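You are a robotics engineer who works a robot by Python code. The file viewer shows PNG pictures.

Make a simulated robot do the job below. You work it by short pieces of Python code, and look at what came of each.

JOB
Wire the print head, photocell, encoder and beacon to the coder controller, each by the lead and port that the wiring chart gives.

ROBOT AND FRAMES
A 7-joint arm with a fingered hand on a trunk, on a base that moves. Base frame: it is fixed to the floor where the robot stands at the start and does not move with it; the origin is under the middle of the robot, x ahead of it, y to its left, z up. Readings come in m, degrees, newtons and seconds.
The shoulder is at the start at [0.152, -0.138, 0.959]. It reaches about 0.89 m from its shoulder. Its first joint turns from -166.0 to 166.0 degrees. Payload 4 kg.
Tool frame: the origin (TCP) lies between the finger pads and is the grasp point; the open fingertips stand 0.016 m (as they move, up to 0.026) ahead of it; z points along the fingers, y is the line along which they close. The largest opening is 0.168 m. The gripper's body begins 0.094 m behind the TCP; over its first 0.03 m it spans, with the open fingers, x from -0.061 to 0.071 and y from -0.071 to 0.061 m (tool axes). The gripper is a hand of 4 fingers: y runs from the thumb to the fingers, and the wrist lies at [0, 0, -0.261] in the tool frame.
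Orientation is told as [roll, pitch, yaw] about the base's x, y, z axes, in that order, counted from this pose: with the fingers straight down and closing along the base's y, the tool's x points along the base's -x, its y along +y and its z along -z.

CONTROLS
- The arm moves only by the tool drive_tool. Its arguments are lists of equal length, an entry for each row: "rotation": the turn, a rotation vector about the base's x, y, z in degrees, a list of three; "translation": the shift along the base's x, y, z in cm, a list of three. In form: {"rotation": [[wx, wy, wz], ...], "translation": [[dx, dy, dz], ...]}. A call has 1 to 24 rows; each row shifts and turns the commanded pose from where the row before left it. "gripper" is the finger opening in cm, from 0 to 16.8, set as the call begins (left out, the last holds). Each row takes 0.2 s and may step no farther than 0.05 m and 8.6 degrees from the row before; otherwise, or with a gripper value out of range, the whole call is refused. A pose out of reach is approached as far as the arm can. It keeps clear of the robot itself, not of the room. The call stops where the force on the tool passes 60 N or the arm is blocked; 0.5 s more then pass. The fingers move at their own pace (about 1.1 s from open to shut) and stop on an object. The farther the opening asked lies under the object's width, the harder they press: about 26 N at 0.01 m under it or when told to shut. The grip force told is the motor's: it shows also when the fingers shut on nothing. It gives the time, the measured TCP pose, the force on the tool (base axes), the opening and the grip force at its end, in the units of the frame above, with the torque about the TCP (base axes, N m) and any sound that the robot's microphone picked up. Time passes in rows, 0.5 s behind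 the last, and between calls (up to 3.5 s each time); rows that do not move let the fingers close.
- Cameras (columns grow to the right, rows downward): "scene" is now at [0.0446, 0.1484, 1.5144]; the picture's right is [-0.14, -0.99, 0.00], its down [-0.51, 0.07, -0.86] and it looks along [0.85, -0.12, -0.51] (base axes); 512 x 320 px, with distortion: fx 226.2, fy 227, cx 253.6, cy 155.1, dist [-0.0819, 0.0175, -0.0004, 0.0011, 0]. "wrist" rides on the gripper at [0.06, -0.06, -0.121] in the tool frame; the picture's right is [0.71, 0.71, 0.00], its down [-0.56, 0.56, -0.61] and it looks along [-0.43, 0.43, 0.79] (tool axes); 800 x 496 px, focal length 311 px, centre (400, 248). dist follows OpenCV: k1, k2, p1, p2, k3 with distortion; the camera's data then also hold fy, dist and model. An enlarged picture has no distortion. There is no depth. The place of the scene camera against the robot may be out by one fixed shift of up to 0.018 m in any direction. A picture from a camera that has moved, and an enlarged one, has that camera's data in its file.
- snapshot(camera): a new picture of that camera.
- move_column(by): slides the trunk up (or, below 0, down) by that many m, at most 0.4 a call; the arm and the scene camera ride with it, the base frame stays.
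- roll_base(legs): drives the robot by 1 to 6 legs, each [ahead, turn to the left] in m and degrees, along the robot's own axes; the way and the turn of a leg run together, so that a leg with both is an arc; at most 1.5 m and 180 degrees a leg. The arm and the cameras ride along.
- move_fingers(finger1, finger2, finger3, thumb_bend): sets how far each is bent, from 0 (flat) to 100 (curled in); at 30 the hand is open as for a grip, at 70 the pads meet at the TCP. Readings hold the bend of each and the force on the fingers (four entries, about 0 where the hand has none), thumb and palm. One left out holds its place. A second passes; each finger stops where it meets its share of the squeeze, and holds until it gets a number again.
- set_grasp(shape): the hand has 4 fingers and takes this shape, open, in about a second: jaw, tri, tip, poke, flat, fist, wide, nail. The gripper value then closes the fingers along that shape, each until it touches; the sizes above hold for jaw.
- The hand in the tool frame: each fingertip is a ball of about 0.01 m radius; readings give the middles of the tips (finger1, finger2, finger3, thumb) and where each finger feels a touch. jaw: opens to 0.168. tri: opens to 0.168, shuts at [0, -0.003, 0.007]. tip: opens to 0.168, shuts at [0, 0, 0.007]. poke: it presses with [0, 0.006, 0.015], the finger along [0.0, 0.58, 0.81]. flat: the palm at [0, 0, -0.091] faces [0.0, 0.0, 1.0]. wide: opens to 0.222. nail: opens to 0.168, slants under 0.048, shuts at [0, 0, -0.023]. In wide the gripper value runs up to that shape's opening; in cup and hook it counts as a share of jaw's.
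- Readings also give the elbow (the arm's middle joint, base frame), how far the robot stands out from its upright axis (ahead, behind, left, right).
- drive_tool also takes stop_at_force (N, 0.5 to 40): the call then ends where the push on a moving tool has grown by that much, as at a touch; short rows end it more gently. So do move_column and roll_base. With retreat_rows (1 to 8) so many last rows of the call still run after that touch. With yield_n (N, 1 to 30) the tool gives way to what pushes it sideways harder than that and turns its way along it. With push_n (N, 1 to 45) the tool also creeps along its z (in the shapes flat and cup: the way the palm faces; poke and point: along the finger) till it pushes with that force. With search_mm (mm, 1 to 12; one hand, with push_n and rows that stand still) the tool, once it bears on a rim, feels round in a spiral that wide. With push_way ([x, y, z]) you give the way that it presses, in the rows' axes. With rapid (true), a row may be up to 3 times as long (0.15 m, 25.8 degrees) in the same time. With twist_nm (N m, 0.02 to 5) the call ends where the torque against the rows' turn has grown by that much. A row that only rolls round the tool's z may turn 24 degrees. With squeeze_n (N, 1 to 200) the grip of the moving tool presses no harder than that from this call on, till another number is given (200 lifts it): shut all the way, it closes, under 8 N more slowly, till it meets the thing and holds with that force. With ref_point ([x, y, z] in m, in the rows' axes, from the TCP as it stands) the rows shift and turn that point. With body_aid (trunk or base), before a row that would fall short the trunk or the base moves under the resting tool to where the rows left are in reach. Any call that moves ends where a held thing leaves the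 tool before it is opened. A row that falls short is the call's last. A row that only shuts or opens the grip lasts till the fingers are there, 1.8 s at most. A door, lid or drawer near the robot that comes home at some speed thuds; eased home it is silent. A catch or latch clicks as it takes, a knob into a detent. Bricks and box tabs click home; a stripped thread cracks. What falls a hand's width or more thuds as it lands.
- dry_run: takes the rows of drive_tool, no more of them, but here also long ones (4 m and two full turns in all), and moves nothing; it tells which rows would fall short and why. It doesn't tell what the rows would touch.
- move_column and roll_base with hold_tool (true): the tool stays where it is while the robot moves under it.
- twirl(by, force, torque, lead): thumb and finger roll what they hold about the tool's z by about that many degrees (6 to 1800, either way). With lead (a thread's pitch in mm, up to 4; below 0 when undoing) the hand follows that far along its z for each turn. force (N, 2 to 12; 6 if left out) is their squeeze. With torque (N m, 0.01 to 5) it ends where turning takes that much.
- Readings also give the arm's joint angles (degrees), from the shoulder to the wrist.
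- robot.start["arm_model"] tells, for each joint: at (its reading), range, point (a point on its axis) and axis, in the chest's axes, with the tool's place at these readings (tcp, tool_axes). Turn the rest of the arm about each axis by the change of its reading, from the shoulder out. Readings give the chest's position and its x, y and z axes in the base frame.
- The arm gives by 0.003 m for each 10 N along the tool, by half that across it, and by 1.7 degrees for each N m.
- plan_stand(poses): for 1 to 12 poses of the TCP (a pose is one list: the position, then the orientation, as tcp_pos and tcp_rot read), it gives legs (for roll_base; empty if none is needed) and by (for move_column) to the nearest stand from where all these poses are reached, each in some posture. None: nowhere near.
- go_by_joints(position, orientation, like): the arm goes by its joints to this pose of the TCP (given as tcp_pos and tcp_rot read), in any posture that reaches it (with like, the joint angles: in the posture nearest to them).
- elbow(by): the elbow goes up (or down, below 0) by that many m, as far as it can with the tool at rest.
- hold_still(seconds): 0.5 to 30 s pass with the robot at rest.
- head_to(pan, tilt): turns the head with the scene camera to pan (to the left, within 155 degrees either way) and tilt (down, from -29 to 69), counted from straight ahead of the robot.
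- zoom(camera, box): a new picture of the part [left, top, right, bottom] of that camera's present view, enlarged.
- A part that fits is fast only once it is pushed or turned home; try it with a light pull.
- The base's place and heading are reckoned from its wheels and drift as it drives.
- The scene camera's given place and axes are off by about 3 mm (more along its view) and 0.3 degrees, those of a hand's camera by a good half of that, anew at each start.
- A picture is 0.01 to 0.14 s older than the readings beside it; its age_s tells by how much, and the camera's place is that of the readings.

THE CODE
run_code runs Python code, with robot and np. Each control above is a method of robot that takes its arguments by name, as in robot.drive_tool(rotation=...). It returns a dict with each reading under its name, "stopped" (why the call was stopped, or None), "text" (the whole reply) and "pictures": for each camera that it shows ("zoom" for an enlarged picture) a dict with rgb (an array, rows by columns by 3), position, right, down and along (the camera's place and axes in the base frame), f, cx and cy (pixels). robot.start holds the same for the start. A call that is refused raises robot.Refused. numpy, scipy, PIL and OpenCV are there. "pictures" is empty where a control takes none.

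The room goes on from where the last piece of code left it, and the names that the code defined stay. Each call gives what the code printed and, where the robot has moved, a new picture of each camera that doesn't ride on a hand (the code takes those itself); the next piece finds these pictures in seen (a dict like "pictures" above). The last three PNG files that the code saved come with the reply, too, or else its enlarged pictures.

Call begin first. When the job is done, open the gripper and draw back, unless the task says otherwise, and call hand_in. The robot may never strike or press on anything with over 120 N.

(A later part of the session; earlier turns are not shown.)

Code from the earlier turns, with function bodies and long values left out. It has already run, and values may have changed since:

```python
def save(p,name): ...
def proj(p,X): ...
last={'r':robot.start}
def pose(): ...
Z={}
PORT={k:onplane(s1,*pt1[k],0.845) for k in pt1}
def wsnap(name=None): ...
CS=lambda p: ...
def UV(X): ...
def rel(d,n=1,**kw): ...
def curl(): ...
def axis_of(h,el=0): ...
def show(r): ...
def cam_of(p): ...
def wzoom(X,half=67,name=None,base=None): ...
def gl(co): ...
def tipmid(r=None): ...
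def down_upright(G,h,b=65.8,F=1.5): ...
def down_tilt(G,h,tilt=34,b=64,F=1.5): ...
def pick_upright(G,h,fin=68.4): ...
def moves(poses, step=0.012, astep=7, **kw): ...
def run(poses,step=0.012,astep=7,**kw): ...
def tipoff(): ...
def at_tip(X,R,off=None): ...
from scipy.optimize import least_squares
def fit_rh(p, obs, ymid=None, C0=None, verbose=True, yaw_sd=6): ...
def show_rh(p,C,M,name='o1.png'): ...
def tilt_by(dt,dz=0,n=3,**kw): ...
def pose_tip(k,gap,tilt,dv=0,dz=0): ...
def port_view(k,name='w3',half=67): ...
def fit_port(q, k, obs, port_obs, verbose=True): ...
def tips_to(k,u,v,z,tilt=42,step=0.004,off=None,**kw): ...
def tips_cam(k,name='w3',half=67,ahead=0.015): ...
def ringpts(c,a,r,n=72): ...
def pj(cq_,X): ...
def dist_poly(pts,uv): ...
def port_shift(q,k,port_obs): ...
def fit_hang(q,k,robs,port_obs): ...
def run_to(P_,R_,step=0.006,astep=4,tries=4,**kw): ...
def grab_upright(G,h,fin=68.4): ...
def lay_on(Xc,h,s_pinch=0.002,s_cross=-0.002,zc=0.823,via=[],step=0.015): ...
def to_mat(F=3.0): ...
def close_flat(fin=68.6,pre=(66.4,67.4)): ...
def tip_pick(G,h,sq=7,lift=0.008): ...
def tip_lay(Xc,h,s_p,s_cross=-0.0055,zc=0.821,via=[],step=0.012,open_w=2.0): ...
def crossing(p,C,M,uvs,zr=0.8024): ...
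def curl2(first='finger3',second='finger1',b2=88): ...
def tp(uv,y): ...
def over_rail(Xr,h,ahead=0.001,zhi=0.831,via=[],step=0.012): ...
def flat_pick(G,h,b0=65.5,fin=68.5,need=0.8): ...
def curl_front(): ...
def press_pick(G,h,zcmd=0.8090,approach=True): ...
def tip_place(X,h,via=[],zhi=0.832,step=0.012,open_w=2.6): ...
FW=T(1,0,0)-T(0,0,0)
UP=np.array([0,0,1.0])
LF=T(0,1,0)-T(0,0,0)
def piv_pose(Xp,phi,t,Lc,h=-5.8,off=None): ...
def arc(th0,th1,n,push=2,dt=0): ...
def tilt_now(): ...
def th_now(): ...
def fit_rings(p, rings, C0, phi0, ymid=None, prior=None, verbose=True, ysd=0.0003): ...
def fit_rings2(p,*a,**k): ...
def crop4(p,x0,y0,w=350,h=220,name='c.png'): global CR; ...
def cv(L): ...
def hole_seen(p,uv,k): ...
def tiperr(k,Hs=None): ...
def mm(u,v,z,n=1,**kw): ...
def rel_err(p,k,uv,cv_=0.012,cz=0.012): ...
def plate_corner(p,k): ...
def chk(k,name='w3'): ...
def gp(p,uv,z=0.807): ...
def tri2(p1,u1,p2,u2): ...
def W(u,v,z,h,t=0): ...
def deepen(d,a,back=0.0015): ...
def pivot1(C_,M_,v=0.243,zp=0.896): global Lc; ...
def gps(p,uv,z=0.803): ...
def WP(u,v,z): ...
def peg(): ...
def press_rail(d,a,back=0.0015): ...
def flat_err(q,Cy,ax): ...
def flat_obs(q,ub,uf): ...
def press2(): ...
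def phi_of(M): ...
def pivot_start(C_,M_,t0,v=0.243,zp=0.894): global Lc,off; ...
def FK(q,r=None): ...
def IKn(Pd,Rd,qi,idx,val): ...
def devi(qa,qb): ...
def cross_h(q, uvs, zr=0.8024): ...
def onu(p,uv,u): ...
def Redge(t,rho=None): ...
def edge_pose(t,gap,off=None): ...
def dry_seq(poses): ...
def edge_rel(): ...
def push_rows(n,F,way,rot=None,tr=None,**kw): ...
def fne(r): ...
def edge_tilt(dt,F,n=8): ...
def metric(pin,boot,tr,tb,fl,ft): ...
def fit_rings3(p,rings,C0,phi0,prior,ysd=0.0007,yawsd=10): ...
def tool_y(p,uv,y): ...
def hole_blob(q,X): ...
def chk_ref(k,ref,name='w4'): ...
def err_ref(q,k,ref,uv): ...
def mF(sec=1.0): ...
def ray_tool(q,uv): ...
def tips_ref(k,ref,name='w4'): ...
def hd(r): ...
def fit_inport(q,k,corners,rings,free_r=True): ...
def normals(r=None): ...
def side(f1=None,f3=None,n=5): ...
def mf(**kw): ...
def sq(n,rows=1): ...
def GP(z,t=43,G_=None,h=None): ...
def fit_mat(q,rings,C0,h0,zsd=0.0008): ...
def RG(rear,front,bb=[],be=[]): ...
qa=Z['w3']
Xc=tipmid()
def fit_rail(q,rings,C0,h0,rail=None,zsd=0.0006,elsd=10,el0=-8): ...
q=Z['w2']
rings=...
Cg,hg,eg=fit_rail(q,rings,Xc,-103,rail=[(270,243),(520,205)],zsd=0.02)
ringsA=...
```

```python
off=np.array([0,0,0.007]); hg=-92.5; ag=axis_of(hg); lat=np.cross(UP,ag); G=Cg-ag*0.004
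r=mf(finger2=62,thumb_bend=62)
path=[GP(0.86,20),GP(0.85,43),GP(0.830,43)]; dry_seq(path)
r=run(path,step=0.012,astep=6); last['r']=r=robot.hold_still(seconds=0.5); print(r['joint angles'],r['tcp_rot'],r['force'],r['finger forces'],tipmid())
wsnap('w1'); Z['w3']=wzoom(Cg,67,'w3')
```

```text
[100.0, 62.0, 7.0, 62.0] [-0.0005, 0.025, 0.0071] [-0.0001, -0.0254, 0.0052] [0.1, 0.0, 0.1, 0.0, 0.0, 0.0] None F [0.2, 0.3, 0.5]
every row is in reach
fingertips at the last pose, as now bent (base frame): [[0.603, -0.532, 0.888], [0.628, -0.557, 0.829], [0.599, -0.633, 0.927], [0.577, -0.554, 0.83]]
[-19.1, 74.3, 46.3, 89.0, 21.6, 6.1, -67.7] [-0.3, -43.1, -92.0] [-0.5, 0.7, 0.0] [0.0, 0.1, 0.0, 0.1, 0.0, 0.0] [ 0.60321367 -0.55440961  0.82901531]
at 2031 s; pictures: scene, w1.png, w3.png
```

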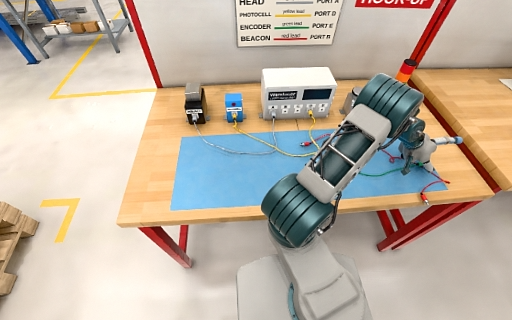

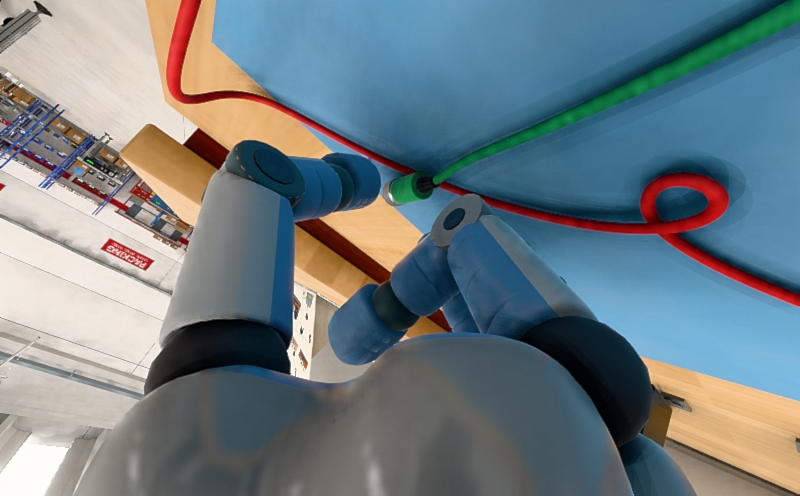

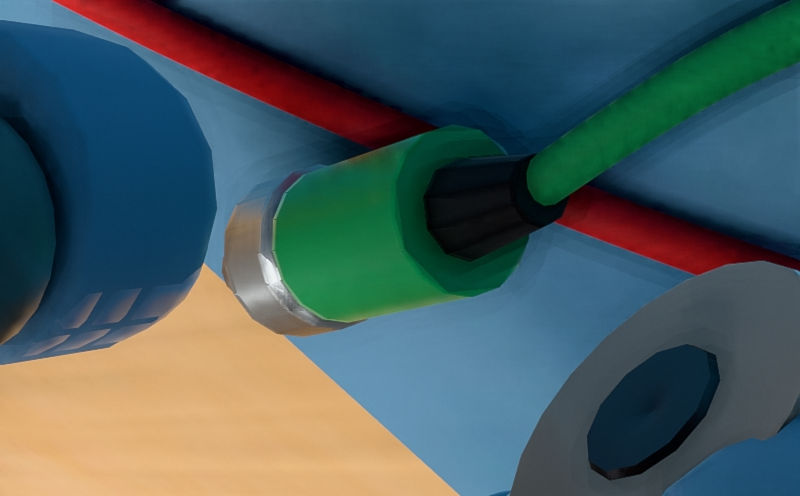

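```python
q2=Z['w2']; q=Z['w3']
Xb=tri2(q2,(483.7,130),q,(540,187)); Xr_=tri2(q2,(425.5,201.5),q,(463,211)); print(Xb,Xr_)
ringsB=RG([(455,125),(424,133),(402,163),(394,203),(404,247),(431,282),(464,297),(496,290),(520,264),(483,133)],[(300,176),(280,200),(272,232),(280,268),(300,298),(328,318)],[(455,160),(434,172),(424,200),(429,232),(447,255),(470,262)])
Cb,hb,eb=fit_rail(q,ringsB,Cg,-92,rail=[(380,128),(600,212)],zsd=0.02)
for z in (0.8024,0.800,0.797):
    A,B=gp(q2,(270,243),z),gp(q2,(520,205),z); X=gp(q,(380,128),z); d=(B-A)/np.linalg.norm(B-A); print(z,np.cross(d,X-A)[2]*1e3)
```

```text
[ 0.60277876 -0.53778369  0.80742801] [ 0.60227387 -0.54789465  0.80792913]
rms 1.4 [ 0.6012 -0.555   0.8095] head -92.5 el -0.2
tips s -1.1 lat 2.7 up 19.1
rail crosses at s -3.5 angle 44, axis z there 0.8095
0.8024 2.8274768974864024
0.8 0.106175997766638
0.797 -3.295450126883041
at 2031 s; pictures: none, as the robot has not moved
```

```python
r=mf(finger2=65.5,thumb_bend=65.5)
r=rel(-lat*0.0023-ag*0.002-UP*0.011,4)
last['r']=r=robot.hold_still(seconds=0.5); print(tipmid(),r['finger forces'])
Z['w4']=q=wzoom(Cg,67,'w4'); flat_err(q,(Cg+Cb)/2,ag)
r=rel([0,0,-0.008],12,stop_at_force=1.5); print(r['finger forces'],r.get('touch'),tipmid())
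Z['w3']=q=wzoom(Cg,67,'w3'); flat_err(q,(Cg+Cb)/2,ag)
```

```text
[100.0, 65.0, 6.0, 65.0] [-0.0008, 0.0203, 0.0073] [0.0001, -0.0198, 0.0061] [0.1, 0.1, 0.1, 0.0, 0.1, 0.0] None F [0.0, -0.3, -0.1]
t 2032.7 pos [0.6003, -0.5493, 0.8218] rot [-0.4, -43.1, -92.0] F [-0.4, 0.5, 0.5] M [-0.03, -0.01, 0.02] w 0.0515 gf 0.1 stop None
[ 0.60044607 -0.55393888  0.81724617] [0.0, 0.0, 0.0, 0.0, 0.1, 0.0]
tips at s -3.7 lat 0.9 z 0.8195
t 2036.4 pos [0.5994, -0.5496, 0.8166] rot [-0.4, -43.1, -91.9] F [-0.6, 1.1, 1.7] M [0.01, 0.01, 0.02] w 0.0514 gf 1.0 stop stopped in row 12: the force on the tool changed by as much as was asked; the commanded pose now lies on the row's line, as far along as the tool got
[0.1, 0.0, 0.0, 0.0, 1.6, 0.0] [None, None, None, [0.006, -0.0201, 0.0186]] [ 0.59951498 -0.55383438  0.81178889]
tips at s -3.4 lat -0.3 z 0.8126
at 2036 s; pictures: scene, w4.png, w3.png
```

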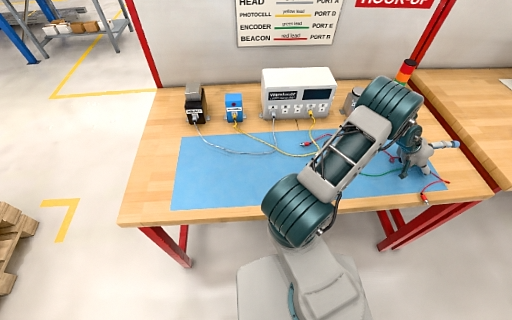

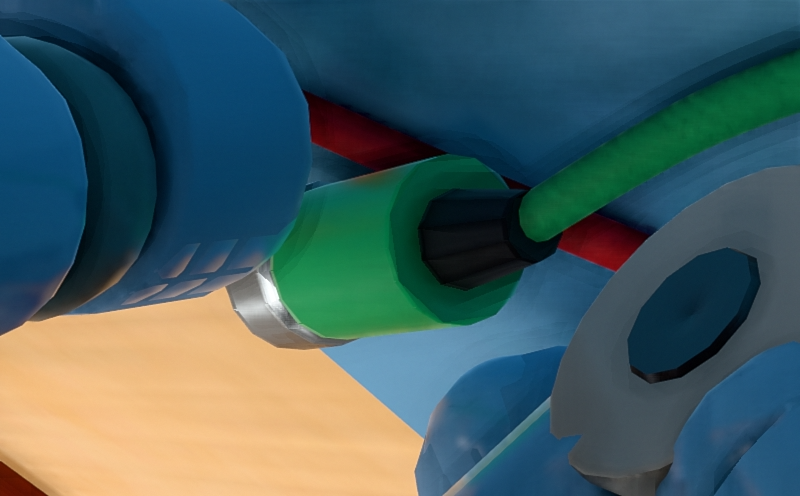

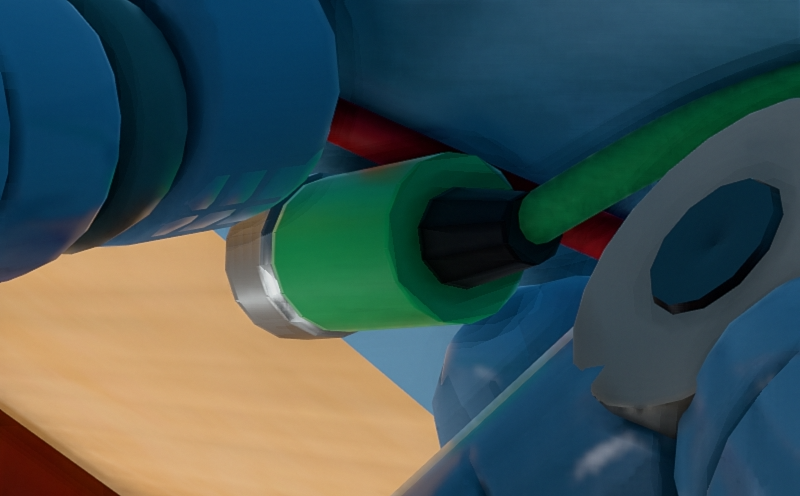

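```python
r=rel(-ag*0.0018+UP*0.0011,2,squeeze_n=8); print(r['finger forces'])
r=mf(finger2=72,thumb_bend=72); normals()
if min(r['finger forces'][1],r['finger forces'][4])<3: r=mf(finger2=72,thumb_bend=72); normals()
Z['w3']=q=wzoom(Cg,67,'w3')
```

```text
t 2037.1 pos [0.5998, -0.5462, 0.8175] rot [-0.3, -43.1, -92.0] F [-0.5, -0.5, -0.2] M [-0.03, 0.01, -0.03] w 0.0514 gf 0.0 stop None
[0.0, 0.0, 0.1, 0.0, 0.1, 0.0]
[100.0, 67.0, 7.0, 69.0] [-0.0003, 0.017, 0.0073] [-0.0004, -0.0129, 0.0066] [0.1, 1.1, 0.1, 0.0, 1.8, 0.1] [None, [-0.0001, 0.0085, 0.0075], None, [0.0014, -0.0064, 0.0078]] F [-0.1, 0.8, 0.3]
 f 1 contact from tip centre uvz [-8.5 -0.5 -0.3]
 f 3 contact from tip centre uvz [ 6.4  0.9 -2.1]
[100.0, 64.0, 7.0, 72.0] [0.0004, 0.0207, 0.0104] [0.0001, -0.0074, 0.0046] [0.0, 8.8, 0.0, 0.0, 5.9, 0.1] [None, [0.0019, 0.0166, 0.0114], None, [0.0002, -0.0012, 0.008]] F [-1.1, 0.2, 2.0]
 f 1 contact from tip centre uvz [-4.1  0.2 -1.8]
 f 3 contact from tip centre uvz [ 6.3 -1.9 -2.5]
at 2040 s; pictures: scene, w3.png
```

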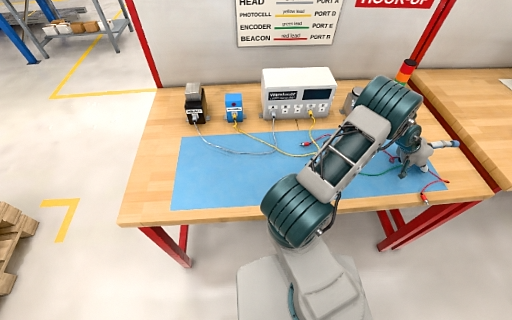

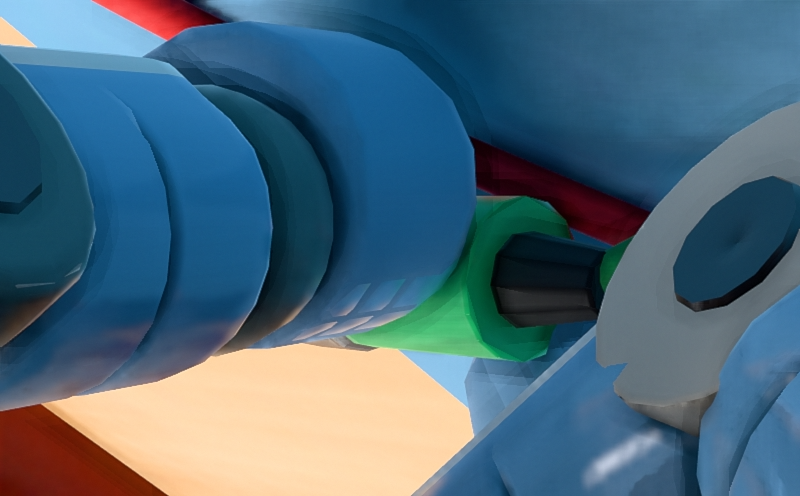

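```python
r=rel([0,0,0.007],5); show(r); normals()
r=robot.hold_still(seconds=1); last['r']=r; show(r); normals()
Z['w3']=q=wzoom(tipmid(),67,'w3')
```

```text
t 2041.9 pos [0.6008, -0.5473, 0.8235] rot [-0.2, -43.0, -92.2] F [-0.1, 0.6, 0.0] M [0.01, -0.04, -0.01] w 0.0489 gf 2.1 stop None
 b 64.0 70.0 tips [0.0201, 0.009] [-0.0083, 0.0064] ff 2.4 2.4 touch [[0.0005, 0.0125, 0.0091], [0.0019, -0.0018, 0.0093]] F [-0.1, 0.6, 0.0] z 0.8235
 f 1 contact from tip centre uvz [-7.6 -0.3 -0.3]
 f 3 contact from tip centre uvz [ 6.5 -0.4 -3.3]
 b 63.0 72.0 tips [0.0224, 0.0098] [-0.0066, 0.0045] ff 4.2 4.1 touch [[0.0014, 0.014, 0.0083], [-0.0006, 0.0009, 0.0074]] F [0.0, 0.8, -1.1] z 0.8235
 f 1 contact from tip centre uvz [-8.5  1.3  0.4]
 f 3 contact from tip centre uvz [ 7.6 -1.9 -1.8]
at 2043 s; pictures: scene, w3.png
```

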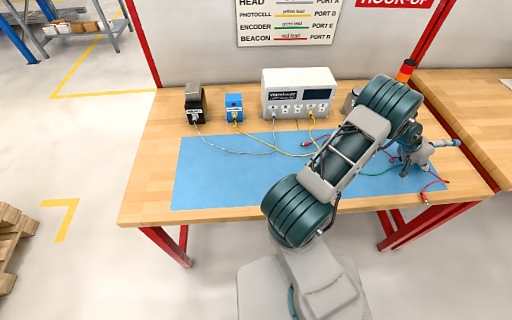

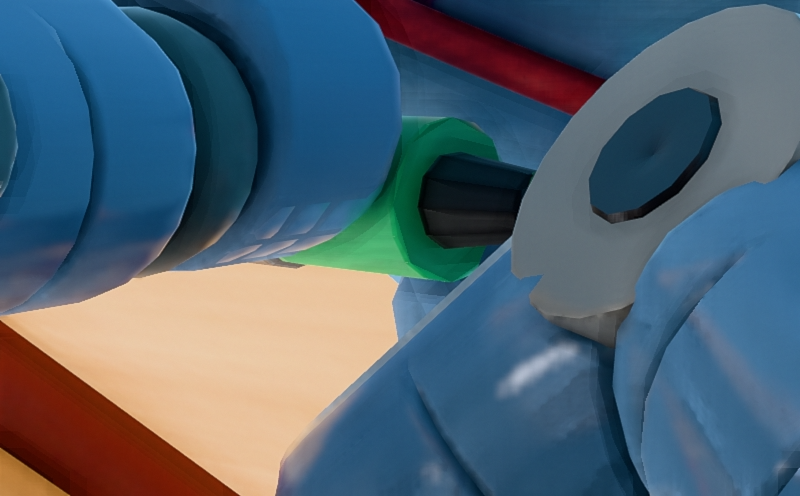

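```python
r=rel(-lat*0.0075,3)
r=rel([0,0,-0.008],10,stop_at_force=1.2); show(r); print(tipmid())
sq(20); r=mf(finger2=60,thumb_bend=65)
r=rel(lat*0.0075+UP*0.004,3)
r=mf(finger2=65.5,thumb_bend=65.5)
Z['w3']=q=wzoom(Cg,67,'w3')
```

```text
t 2044.0 pos [0.5939, -0.5474, 0.8225] rot [-0.1, -43.2, -92.2] F [0.1, -0.4, -0.3] M [0.02, 0.03, 0.0] w 0.0466 gf 4.3 stop None
t 2046.4 pos [0.5926, -0.5467, 0.8183] rot [-0.1, -43.0, -92.2] F [0.3, 0.4, 0.1] M [0.01, 0.0, 0.01] w 0.0492 gf 2.2 stop stopped in row 10: the force on the tool changed by as much as was asked; the commanded pose now lies on the row's line, as far along as the tool got
 b 64.0 70.0 tips [0.0211, 0.0089] [-0.0087, 0.0056] ff 2.1 2.0 touch [[0.0008, 0.0128, 0.0084], [0.0015, -0.0008, 0.0094]] F [0.3, 0.4, 0.1] z 0.8183
[ 0.59859269 -0.55188573  0.81298978]
[100.0, 60.0, 4.0, 66.0] [0.0, 0.0279, 0.0116] [-0.0001, -0.0169, 0.006] [0.0, 2.8, 0.0, 0.0, 0.0, 0.1] [None, [0.0059, 0.0302, 0.0221], None, None] F [0.4, 0.9, 2.4]
t 2049.5 pos [0.6005, -0.5473, 0.8232] rot [-0.1, -43.1, -92.1] F [-0.4, -0.3, -0.6] M [0.0, -0.02, 0.04] w 0.0511 gf 0.1 stop None
[100.0, 65.0, 5.0, 64.0] [-0.0005, 0.0203, 0.0064] [0.0, -0.02, 0.0057] [0.0, 0.0, 0.1, 0.0, 0.0, 0.0] None F [0.0, -0.4, 0.3]
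at 2051 s; pictures: scene, w3.png
```

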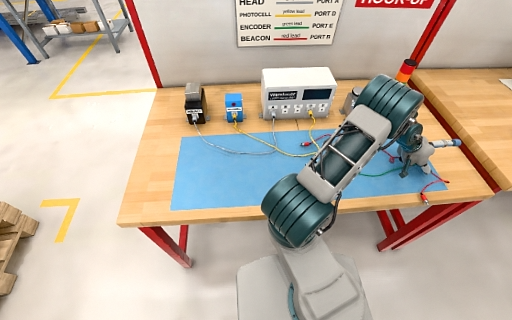

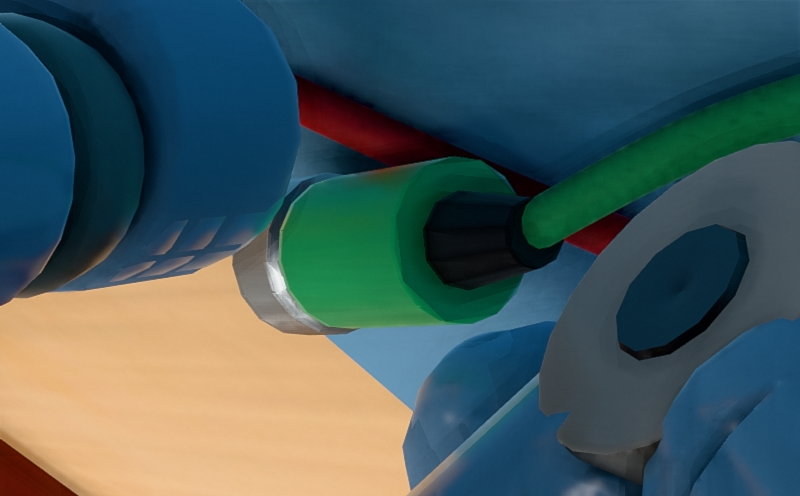

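```python
ringsB=RG([(470,157),(438,158),(411,180),(397,218),(401,262),(425,300),(457,321),(490,317),(513,294),(497,168)],[(320,179),(295,196),(280,226),(280,262),(294,295),(318,319)],[(470,191),(444,195),(427,220),(426,254),(442,280),(467,290)])
Cb,hb,eb=fit_rail(q,ringsB,Cg,-92,rail=[(360,128),(600,232)],zsd=0.02)
```

```text
rms 1.7 [ 0.6029 -0.5567  0.8098] head -94.0 el -0.7
tips s -5.6 lat -3.6 up 9.7
rail crosses at s -4.4 angle 45, axis z there 0.8098
at 2051 s; pictures: none, as the robot has not moved
```

```python
r=rel(lat*0.003-UP*0.003,2)
r=rel([0,0,-0.006],10,stop_at_force=1.5); print(r['finger forces'],r.get('touch'),tipmid())
r=rel(UP*0.0008,1,squeeze_n=8); print(r['finger forces'])
Z['w4']=q=wzoom(Cg,67,'w4')
r=mf(finger2=72,thumb_bend=68); normals()
if min(r['finger forces'][1],r['finger forces'][4])<3: r=mf(finger2=72); normals()
Z['w3']=q=wzoom(Cg,67,'w3')
```

```text
t 2051.2 pos [0.6031, -0.5472, 0.8199] rot [-0.2, -43.1, -92.3] F [0.3, -0.8, 0.3] M [-0.01, 0.03, 0.03] w 0.0513 gf 0.2 stop None
t 2053.2 pos [0.6041, -0.5479, 0.8165] rot [-0.1, -43.1, -92.3] F [-0.1, 0.3, 0.9] M [-0.01, -0.04, 0.0] w 0.0512 gf 0.7 stop stopped in row 8: the force on the tool changed by as much as was asked; the commanded pose now lies on the row's line, as far along as the tool got
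[0.0, 0.7, 0.0, 0.0, 0.1, 0.0] [None, [0.0058, 0.0201, 0.0184], None, None] [ 0.60368545 -0.55174196  0.81223356]
t 2053.6 pos [0.6041, -0.5479, 0.8168] rot [-0.1, -43.2, -92.2] F [0.5, 0.5, 0.4] M [-0.01, 0.02, 0.02] w 0.0512 gf 0.6 stop None
[0.0, 0.3, 0.0, 0.0, 0.1, 0.0]
[100.0, 67.0, 5.0, 68.0] [-0.0003, 0.0159, 0.006] [0.0003, -0.014, 0.0077] [0.1, 1.9, 0.0, 0.0, 1.2, 0.0] [None, [0.0034, 0.0135, 0.0138], None, [0.0003, -0.0061, 0.0075]] F [-0.1, -1.2, 1.4]
 f 1 contact from tip centre uvz [-2.2 -2.8 -8.2]
 f 3 contact from tip centre uvz [7.9 0.6 0.1]
[100.0, 67.0, 5.0, 68.0] [0.0001, 0.0154, 0.0075] [0.0003, -0.014, 0.0077] [0.1, 4.2, 0.1, 0.1, 1.8, 0.1] [None, [0.0039, 0.0134, 0.0147], None, [-0.0003, -0.0061, 0.0076]] F [0.2, -0.7, 2.6]
 f 1 contact from tip centre uvz [-1.9 -2.3 -7.8]
 f 3 contact from tip centre uvz [7.9 0.1 0.5]
at 2056 s; pictures: scene, w4.png, w3.png
```

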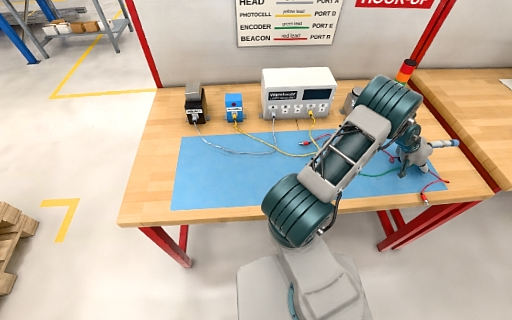

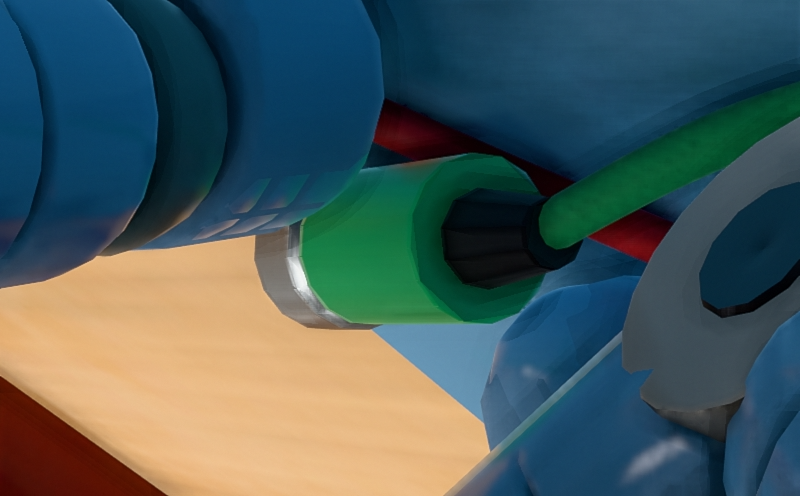

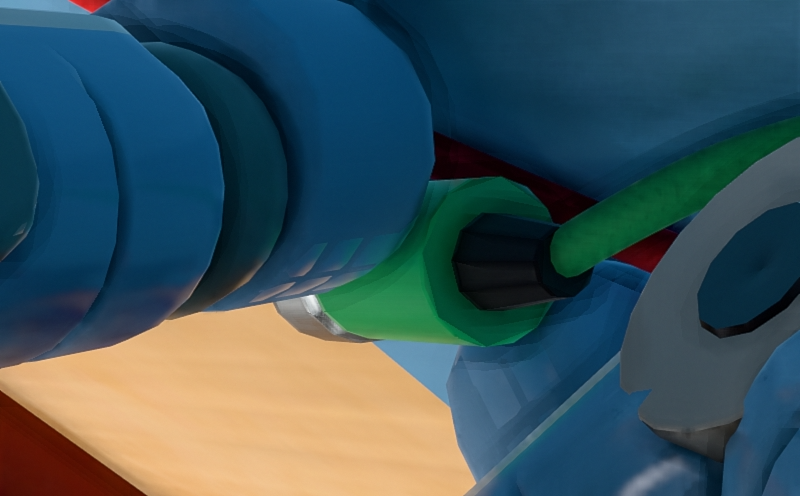

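```python
r=rel(UP*0.002,3); show(r); normals()
r=mf(finger2=72); normals()
r=rel(UP*0.006,3); show(r); normals()
r=robot.hold_still(seconds=1); last['r']=r; show(r); normals()
Z['w3']=q=wzoom(tipmid(),67,'w3')
```

```text
t 2057.3 pos [0.6046, -0.5473, 0.8192] rot [-0.1, -43.0, -92.3] F [1.1, 0.1, 0.3] M [-0.04, 0.0, -0.01] w 0.0497 gf 1.2 stop None
 b 67.0 67.0 tips [0.0154, 0.0075] [-0.0151, 0.0059] ff 1.2 1.1 touch [[0.0002, 0.0068, 0.0089], [-0.0004, -0.0074, 0.0081]] F [1.1, 0.1, 0.3] z 0.8192
 f 1 contact from tip centre uvz [-8.5 -1.4 -1.1]
 f 3 contact from tip centre uvz [ 7.8 -1.4 -1.3]
[100.0, 67.0, 5.0, 68.0] [-0.0004, 0.0147, 0.0087] [-0.0002, -0.0143, 0.0074] [0.0, 2.8, 0.0, 0.0, 2.8, 0.0] [None, [0.0005, 0.0069, 0.0089], None, [0.001, -0.0062, 0.0087]] F [0.2, 0.2, 0.9]
 f 1 contact from tip centre uvz [-7.8  0.1 -0.7]
 f 3 contact from tip centre uvz [ 8.1  0.5 -1.8]
t 2059.2 pos [0.6037, -0.5474, 0.825] rot [-0.2, -43.1, -92.2] F [-0.8, 0.1, 0.1] M [0.01, 0.01, 0.02] w 0.0506 gf 2.8 stop None
 b 67.0 68.0 tips [0.0147, 0.0087] [-0.0143, 0.0074] ff 2.8 2.7 touch [[0.0008, 0.0066, 0.0084], [0.001, -0.0071, 0.0092]] F [-0.8, 0.1, 0.1] z 0.825
 f 1 contact from tip centre uvz [-8.2  0.6 -0.6]
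 f 3 contact from tip centre uvz [ 7.2  0.1 -2.2]
 b 67.0 68.0 tips [0.0147, 0.0087] [-0.0143, 0.0074] ff 2.9 2.7 touch [[0.0011, 0.0079, 0.0092], [0.0005, -0.007, 0.0092]] F [0.1, -0.7, 0.0] z 0.8249
 f 1 contact from tip centre uvz [-6.8  0.4 -1.4]
 f 3 contact from tip centre uvz [ 7.3 -0.3 -1.8]
at 2060 s; pictures: scene, w3.png
```

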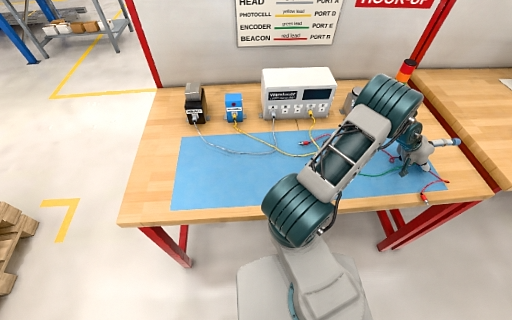

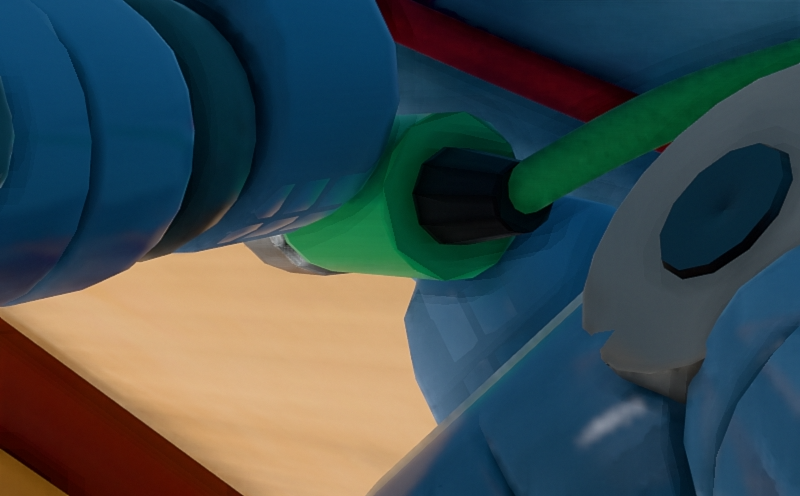

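```python
sq(11); r=mf(finger2=72,thumb_bend=68.6); normals()
Z['w4']=wzoom(tipmid(),67,'w4')
r=robot.hold_still(seconds=3); last['r']=r; show(r); normals()
Z['w3']=q=wzoom(tipmid(),67,'w3'); crop4(q,220,80,w=360,h=230)
```

```text
[100.0, 67.0, 5.0, 68.0] [-0.0001, 0.0151, 0.0086] [0.0001, -0.0143, 0.0078] [0.0, 3.8, 0.0, 0.1, 3.6, 0.0] [None, [0.0012, 0.0064, 0.0083], None, [0.0008, -0.0073, 0.0083]] F [0.5, -0.2, -0.1]
 f 1 contact from tip centre uvz [-8.8  0.6 -0.6]
 f 3 contact from tip centre uvz [ 7.   0.6 -0.9]
 b 67.0 68.0 tips [0.0151, 0.0086] [-0.0143, 0.0078] ff 3.8 3.6 touch [[0.0008, 0.0068, 0.0092], [0.0004, -0.0074, 0.0076]] F [-0.2, 0.2, 0.7] z 0.8249
 f 1 contact from tip centre uvz [-8.3 -0.2 -1. ]
 f 3 contact from tip centre uvz [ 6.9  0.8 -0.1]
at 2065 s; pictures: scene, w4.png, w3.png, c.png
```

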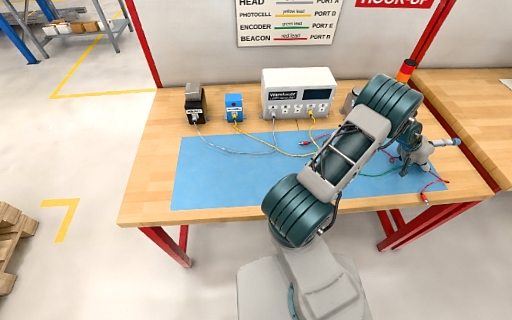

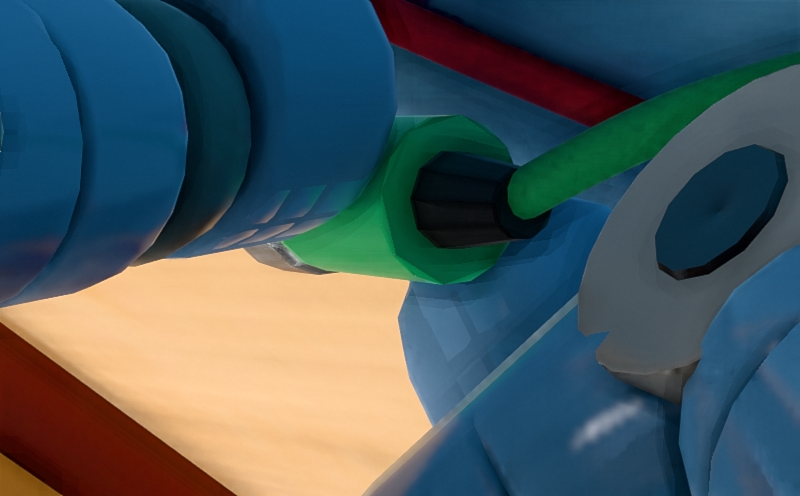

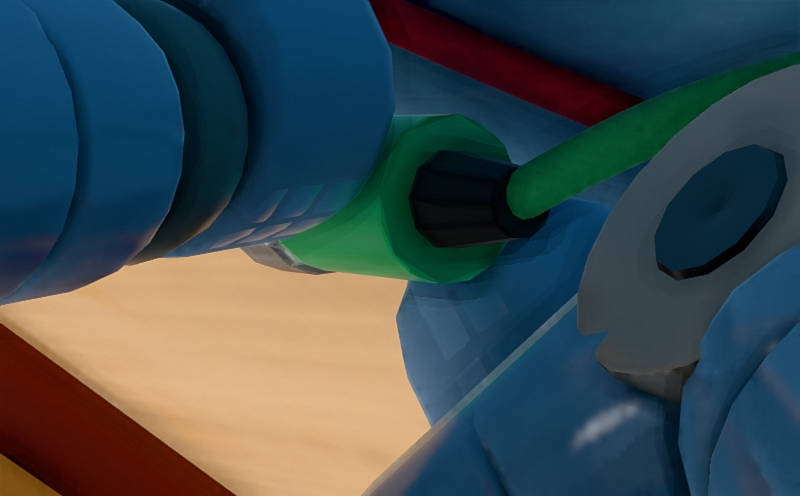

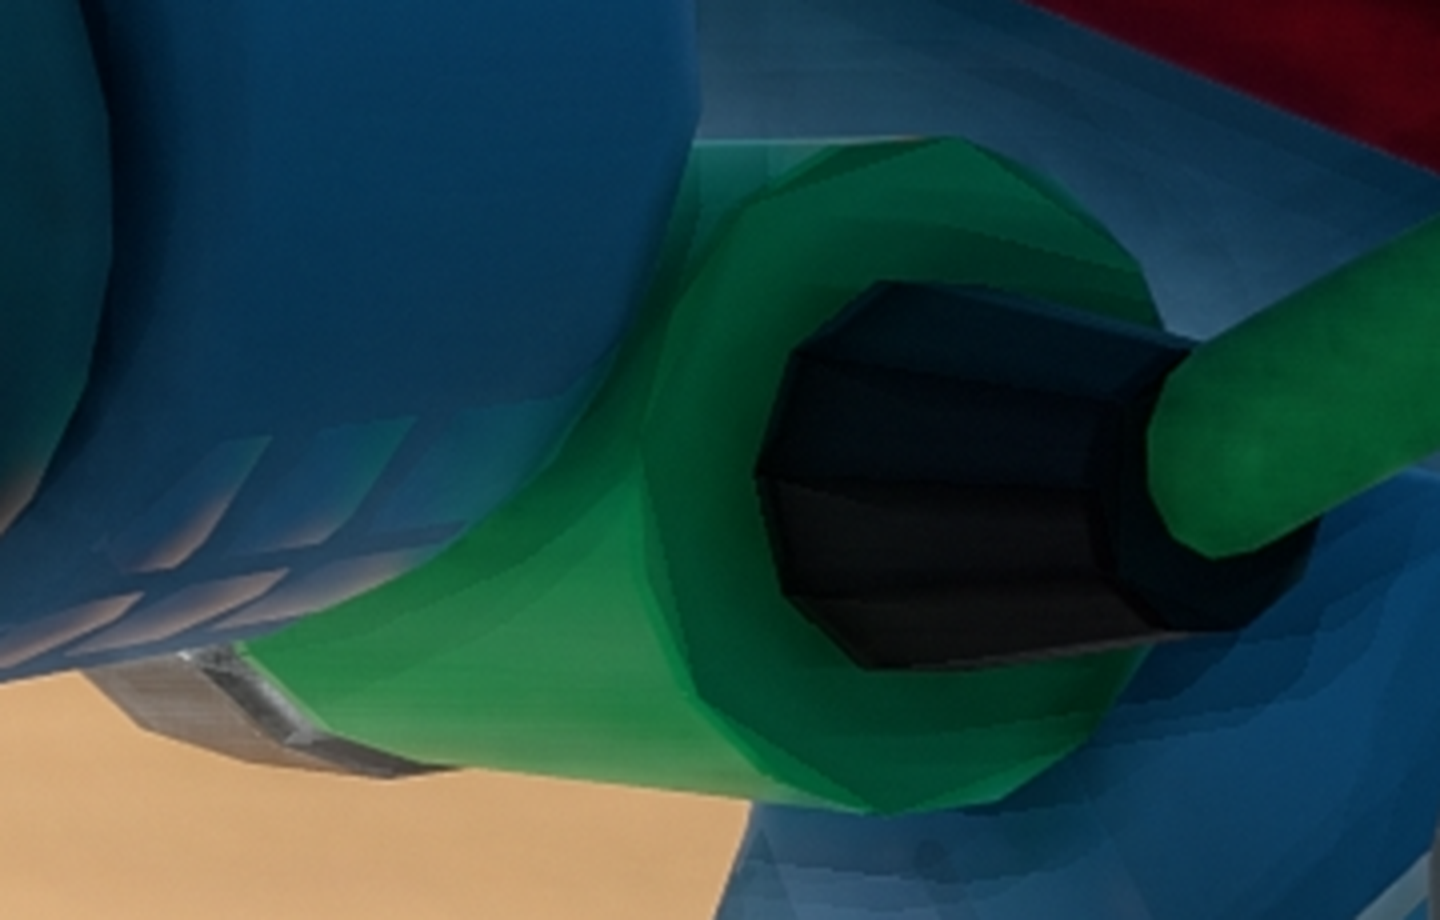

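```python
rings=RG(cv([(960,137),(838,148),(735,210),(668,320),(640,450),(642,585),(688,700),(770,780),(878,815),(998,802),(1090,740),(1138,262),(1060,185)]),cv([(233,645),(305,735),(390,762)]),cv([(885,282),(793,352),(755,470),(783,595),(865,668)]),cv([(1095,410),(1092,540),(1150,625),(1240,630),(1305,575)]))+[(0.017,0.0076,cv([(135,725),(250,762),(80,673)]))]
CH,MH=fit_rings3(q,rings,tipoff()+np.array([-0.73,0,0.68])*0.005,43,-0.005)
KP='N'; TILT=phi_of(MH); print(TILT)
Pn,Rn=pose_tip('N',0.03,TILT); print(UV(Pn))
for nm,x in dict(f3tip=last['r']['fingertips'][2],f3knuckle=[-0.085,0,-0.052],body=[-0.061,0,-0.094],cam=[0.06,-0.06,-0.121],k1=[0.036,0,-0.039]).items():
    Ph,Rh=pose_tip('N',-0.010,TILT); print(nm,(UV(Ph+Rh@np.array(x))-UV(PORT['N'])).round(3))
```

```text
rms 0.8 [ 0.3  0.4 -0.3  1. ] C [-0.0009  0.0004  0.0116] pitch 46.5 yaw -3.4 pinch s -3.1 off 1.7 pin [-0.0195 -0.0012  0.0312]
46.53469234824517
[-0.06525634 -0.26024079  0.85763021]
f3tip [0.05  0.004 0.106]
f3knuckle [-0.005  0.     0.105]
body [-0.052 -0.002  0.116]
cam [-0.151 -0.068  0.047]
k1 [-0.079 -0.004  0.008]
at 2065 s; pictures: none, as the robot has not moved
```

```python
r=mf(finger3=0)
off=tipoff(); u0=UV(tipmid()); print(u0)
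path=[W(u0[0]+0.005,u0[1]+0.01,0.84,-88,44),W(-0.22,-0.36,0.85,-55,45),W(-0.16,-0.29,0.855,-22,46),pose_tip('N',0.06,TILT)]
dry_seq(path)
r=run(path,step=0.012,astep=4); show(r); last['r']=r=robot.hold_still(seconds=0.5); print(r['joint angles'],r['tcp_rot'],UV(pose()[0]),UV(path[-1][0]))
wsnap('w1'); Z['w3']=q=wzoom(tipmid(),67,'w3'); Z['w4']=wzoom(PORT['N'],67,'w4')
```

```text
[100.0, 67.0, 0.0, 68.0] [0.0001, 0.0132, 0.0081] [0.0001, -0.0143, 0.0078] [0.1, 4.7, 0.0, 0.0, 4.5, 0.0] [None, [0.0013, 0.0072, 0.0091], None, [0.001, -0.007, 0.0092]] F [-0.4, -0.3, 0.2]
[-0.27103675 -0.42177891  0.81902832]
every row is in reach
fingertips at the last pose, as now bent (base frame): [[0.771, -0.409, 0.91], [0.8, -0.395, 0.852], [0.869, -0.413, 0.96], [0.798, -0.424, 0.853]]
 b 67.0 68.0 tips [0.015, 0.01] [-0.0129, 0.0051] ff 5.1 4.7 touch [[0.001, 0.0081, 0.0086], [0.0006, -0.0056, 0.0078]] F [0.4, 0.0, 0.6] z 0.8562
[-10.8, 78.6, 49.6, 85.2, -46.2, 18.0, -134.0] [0.2, -46.9, -2.8] [-0.09637812 -0.2608044   0.8577    ] [-0.09525629 -0.26018843  0.85763021]
at 2073 s; pictures: scene, w1.png, w3.png, w4.png
```

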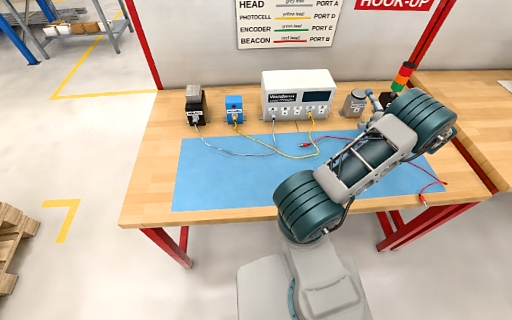

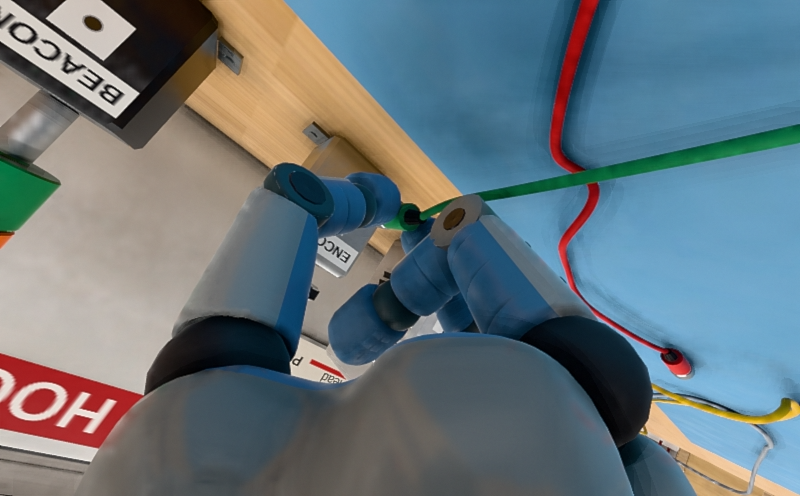

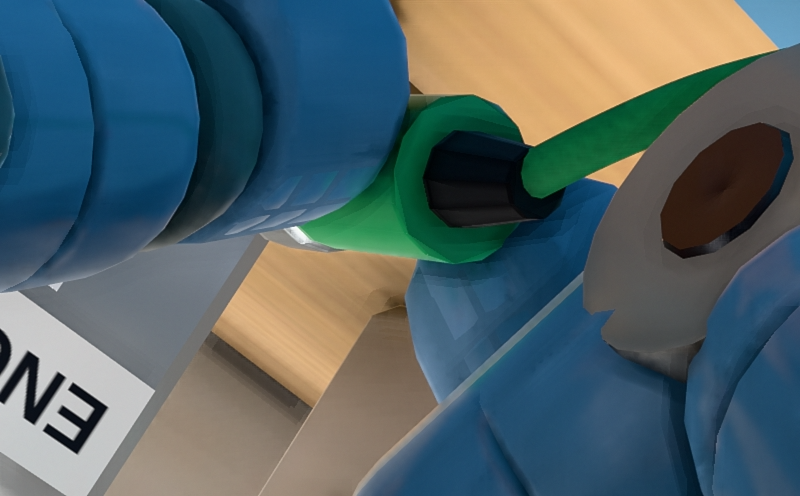

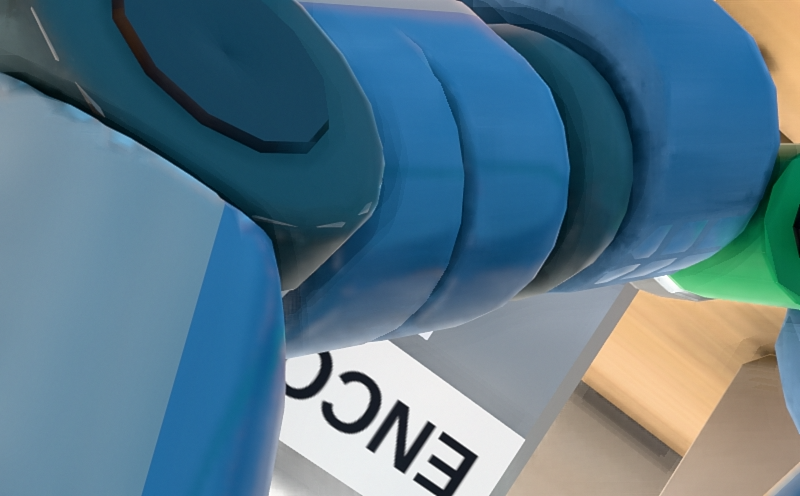

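```python
r=mm(45,0,0,5); last['r']=r=robot.hold_still(seconds=0.5); show(r); print(r['tcp_rot'],r['joint angles'])
Z['w3']=q=wzoom(tipmid(),67,'w3'); crop4(q,220,70,w=360,h=260)
s=robot.zoom(camera='scene',box=[325,70,410,123]); S1=s['pictures']['zoom']; S1['scene']=True; save(S1,'s1.png')
```

```text
F uvz [-0.3 -0.4 -0.4] gf 4.9 ff [0.0, 5.0, 0.0, 0.0, 4.7, 0.0] None []
 b 67.0 68.0 tips [0.015, 0.01] [-0.0129, 0.0051] ff 5.0 4.8 touch [[0.0004, 0.0086, 0.0087], [0.0008, -0.0054, 0.0083]] F [0.1, 0.3, 0.0] z 0.8569
[0.2, -46.9, -2.8] [-9.6, 71.9, 53.3, 77.0, -44.1, 18.5, -127.9]
at 2075 s; pictures: scene, w3.png, c.png, s1.png
```

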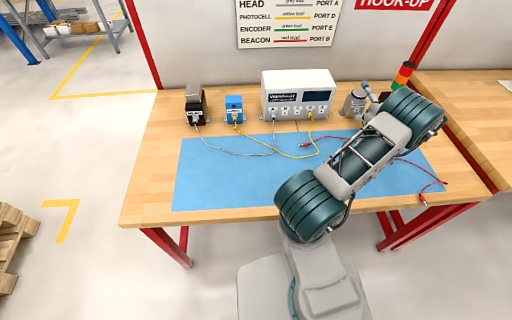

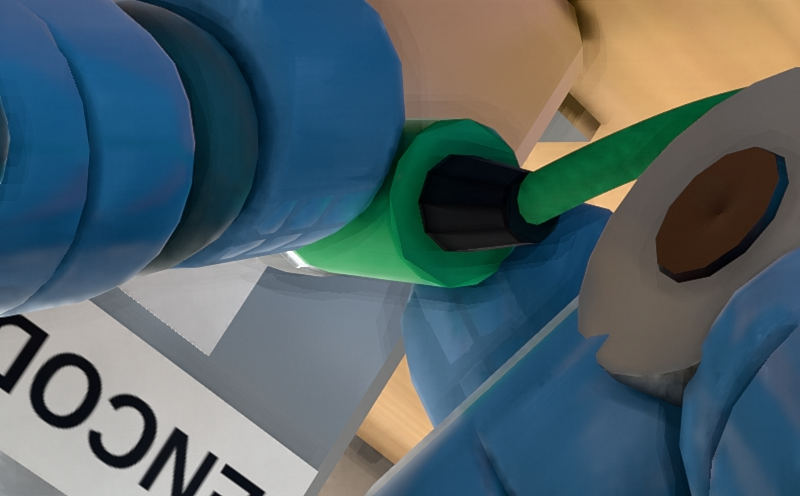

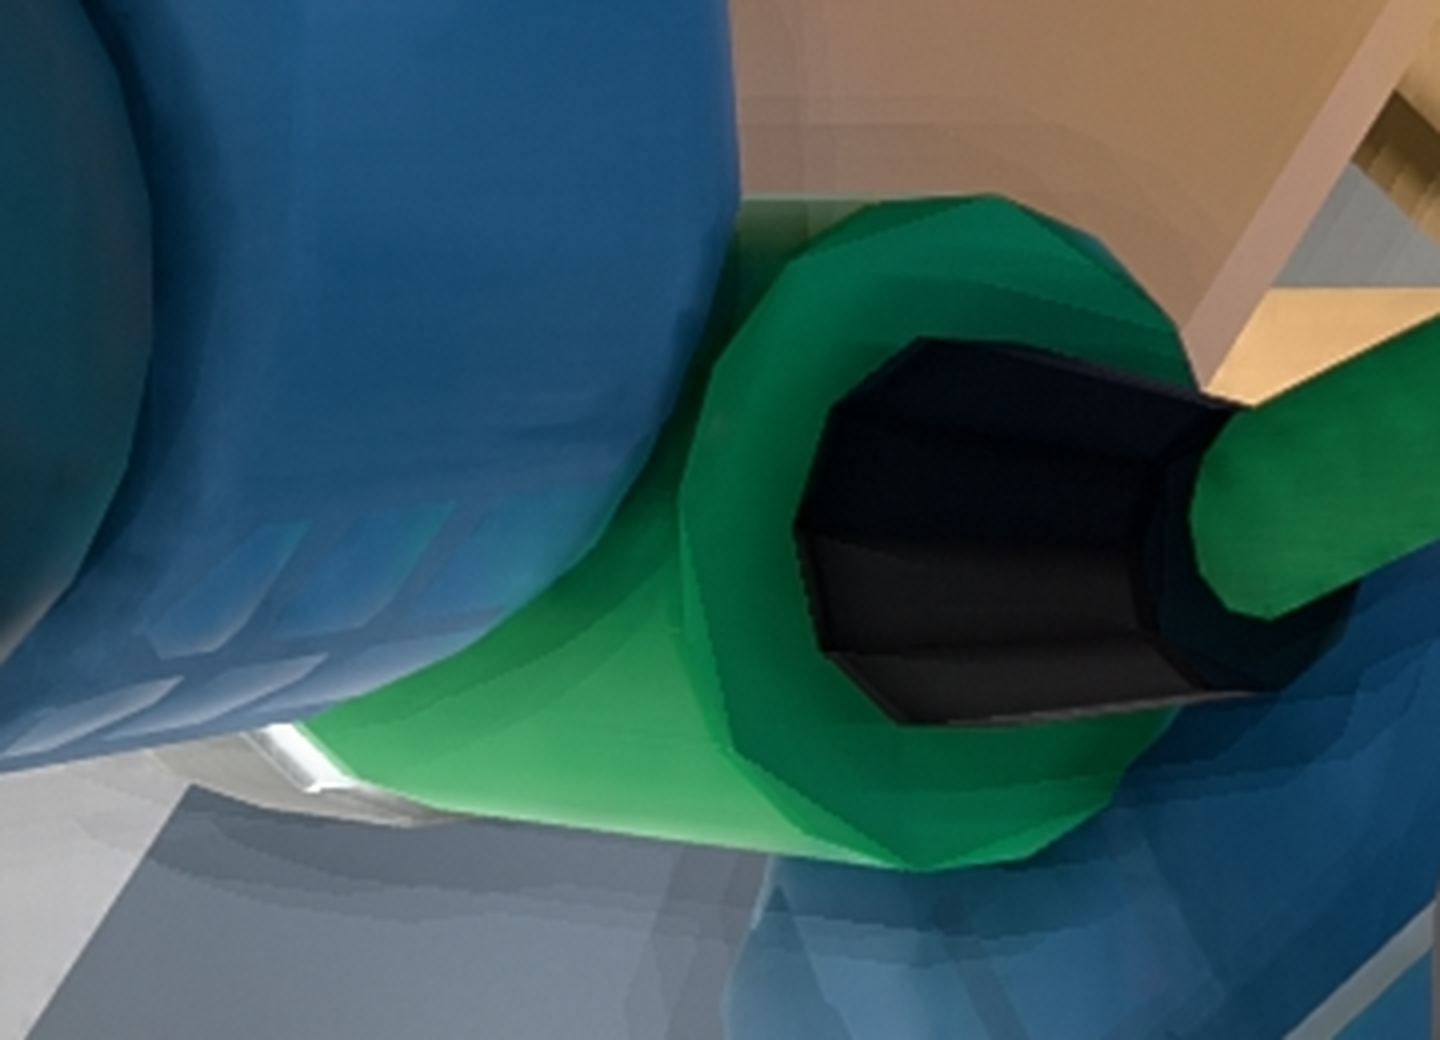

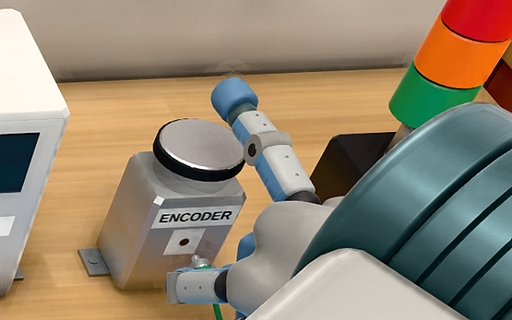

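```python
rings=RG(cv([(995,195),(870,203),(785,262),(712,372),(680,495),(678,630),(722,752),(805,835),(918,872),(1030,860),(1112,803),(1178,325),(1095,238)]),cv([(297,725),(355,778),(430,806)]),cv([(922,338),(830,408),(793,525),(820,650),(900,724)]),cv([(1145,465),(1135,600),(1195,685),(1280,690),(1345,635)]))+[(0.017,0.0076,cv([(190,785),(290,815),(150,750)]))]
CH,MH=fit_rings3(q,rings,CH,46,-0.004)
e=rel_err(q,'N',(209,355)); P,R=q['tcp']; a=R@MH[:,0]; print('axis yaw %.1f pitch %.1f'%(np.degrees(np.arctan2(a@LF,a@FW)),np.degrees(np.arcsin(a[2]))))
s=robot.zoom(camera='scene',box=[340,100,372,120]); S1=s['pictures']['zoom']; S1['scene']=True; save(S1,'s1.png')
```

```text
rms 0.7 [ 0.2  0.6 -0.4  0.3] C [-0.0005  0.001   0.0118] pitch 46.9 yaw -3.9 pinch s -3.4 off 2.6 pin [-0.0189 -0.0008  0.0315]
hole shift [-0.  -0.   0.1] pin err [-16.8  -1.5  -0.5]
axis yaw -0.7 pitch 0.1
at 2075 s; pictures: s1.png
```

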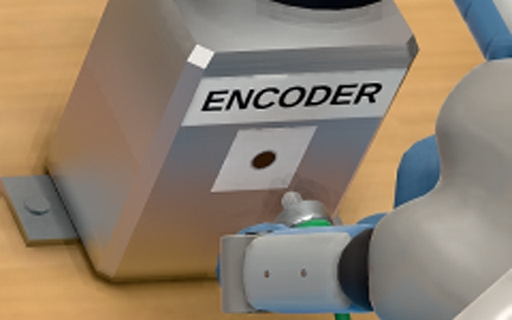

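```python
r=mm(12.5,1.5,0.5,4); last['r']=r=robot.hold_still(seconds=0.5)
e=chk('N')
def szoom(X,half=16,name='s1'):
    p=robot.snapshot(camera='scene')['pictures']['scene']; uv=proj(CS(p),np.array(X))
    s=robot.zoom(camera='scene',box=[int(uv[0]-half),int(uv[1]-half*0.625),int(uv[0]+half),int(uv[1]+half*0.625)]); S=s['pictures']['zoom']; S['scene']=True; save(S,name+'.png'); Z[name]=S; return S
s=robot.zoom(camera='scene',box=[340,100,372,120]); S1=s['pictures']['zoom']; S1['scene']=True; save(S1,'s1.png')
```

```text
F uvz [ 0.   0.5 -0.4] gf 4.9 ff [0.0, 5.0, 0.0, 0.1, 4.7, 0.0] None []
hole shift [-0.   1.  -1.4] pin err [-3.9  1.2  0.4]
at 2076 s; pictures: scene, w3.png, s1.png
```

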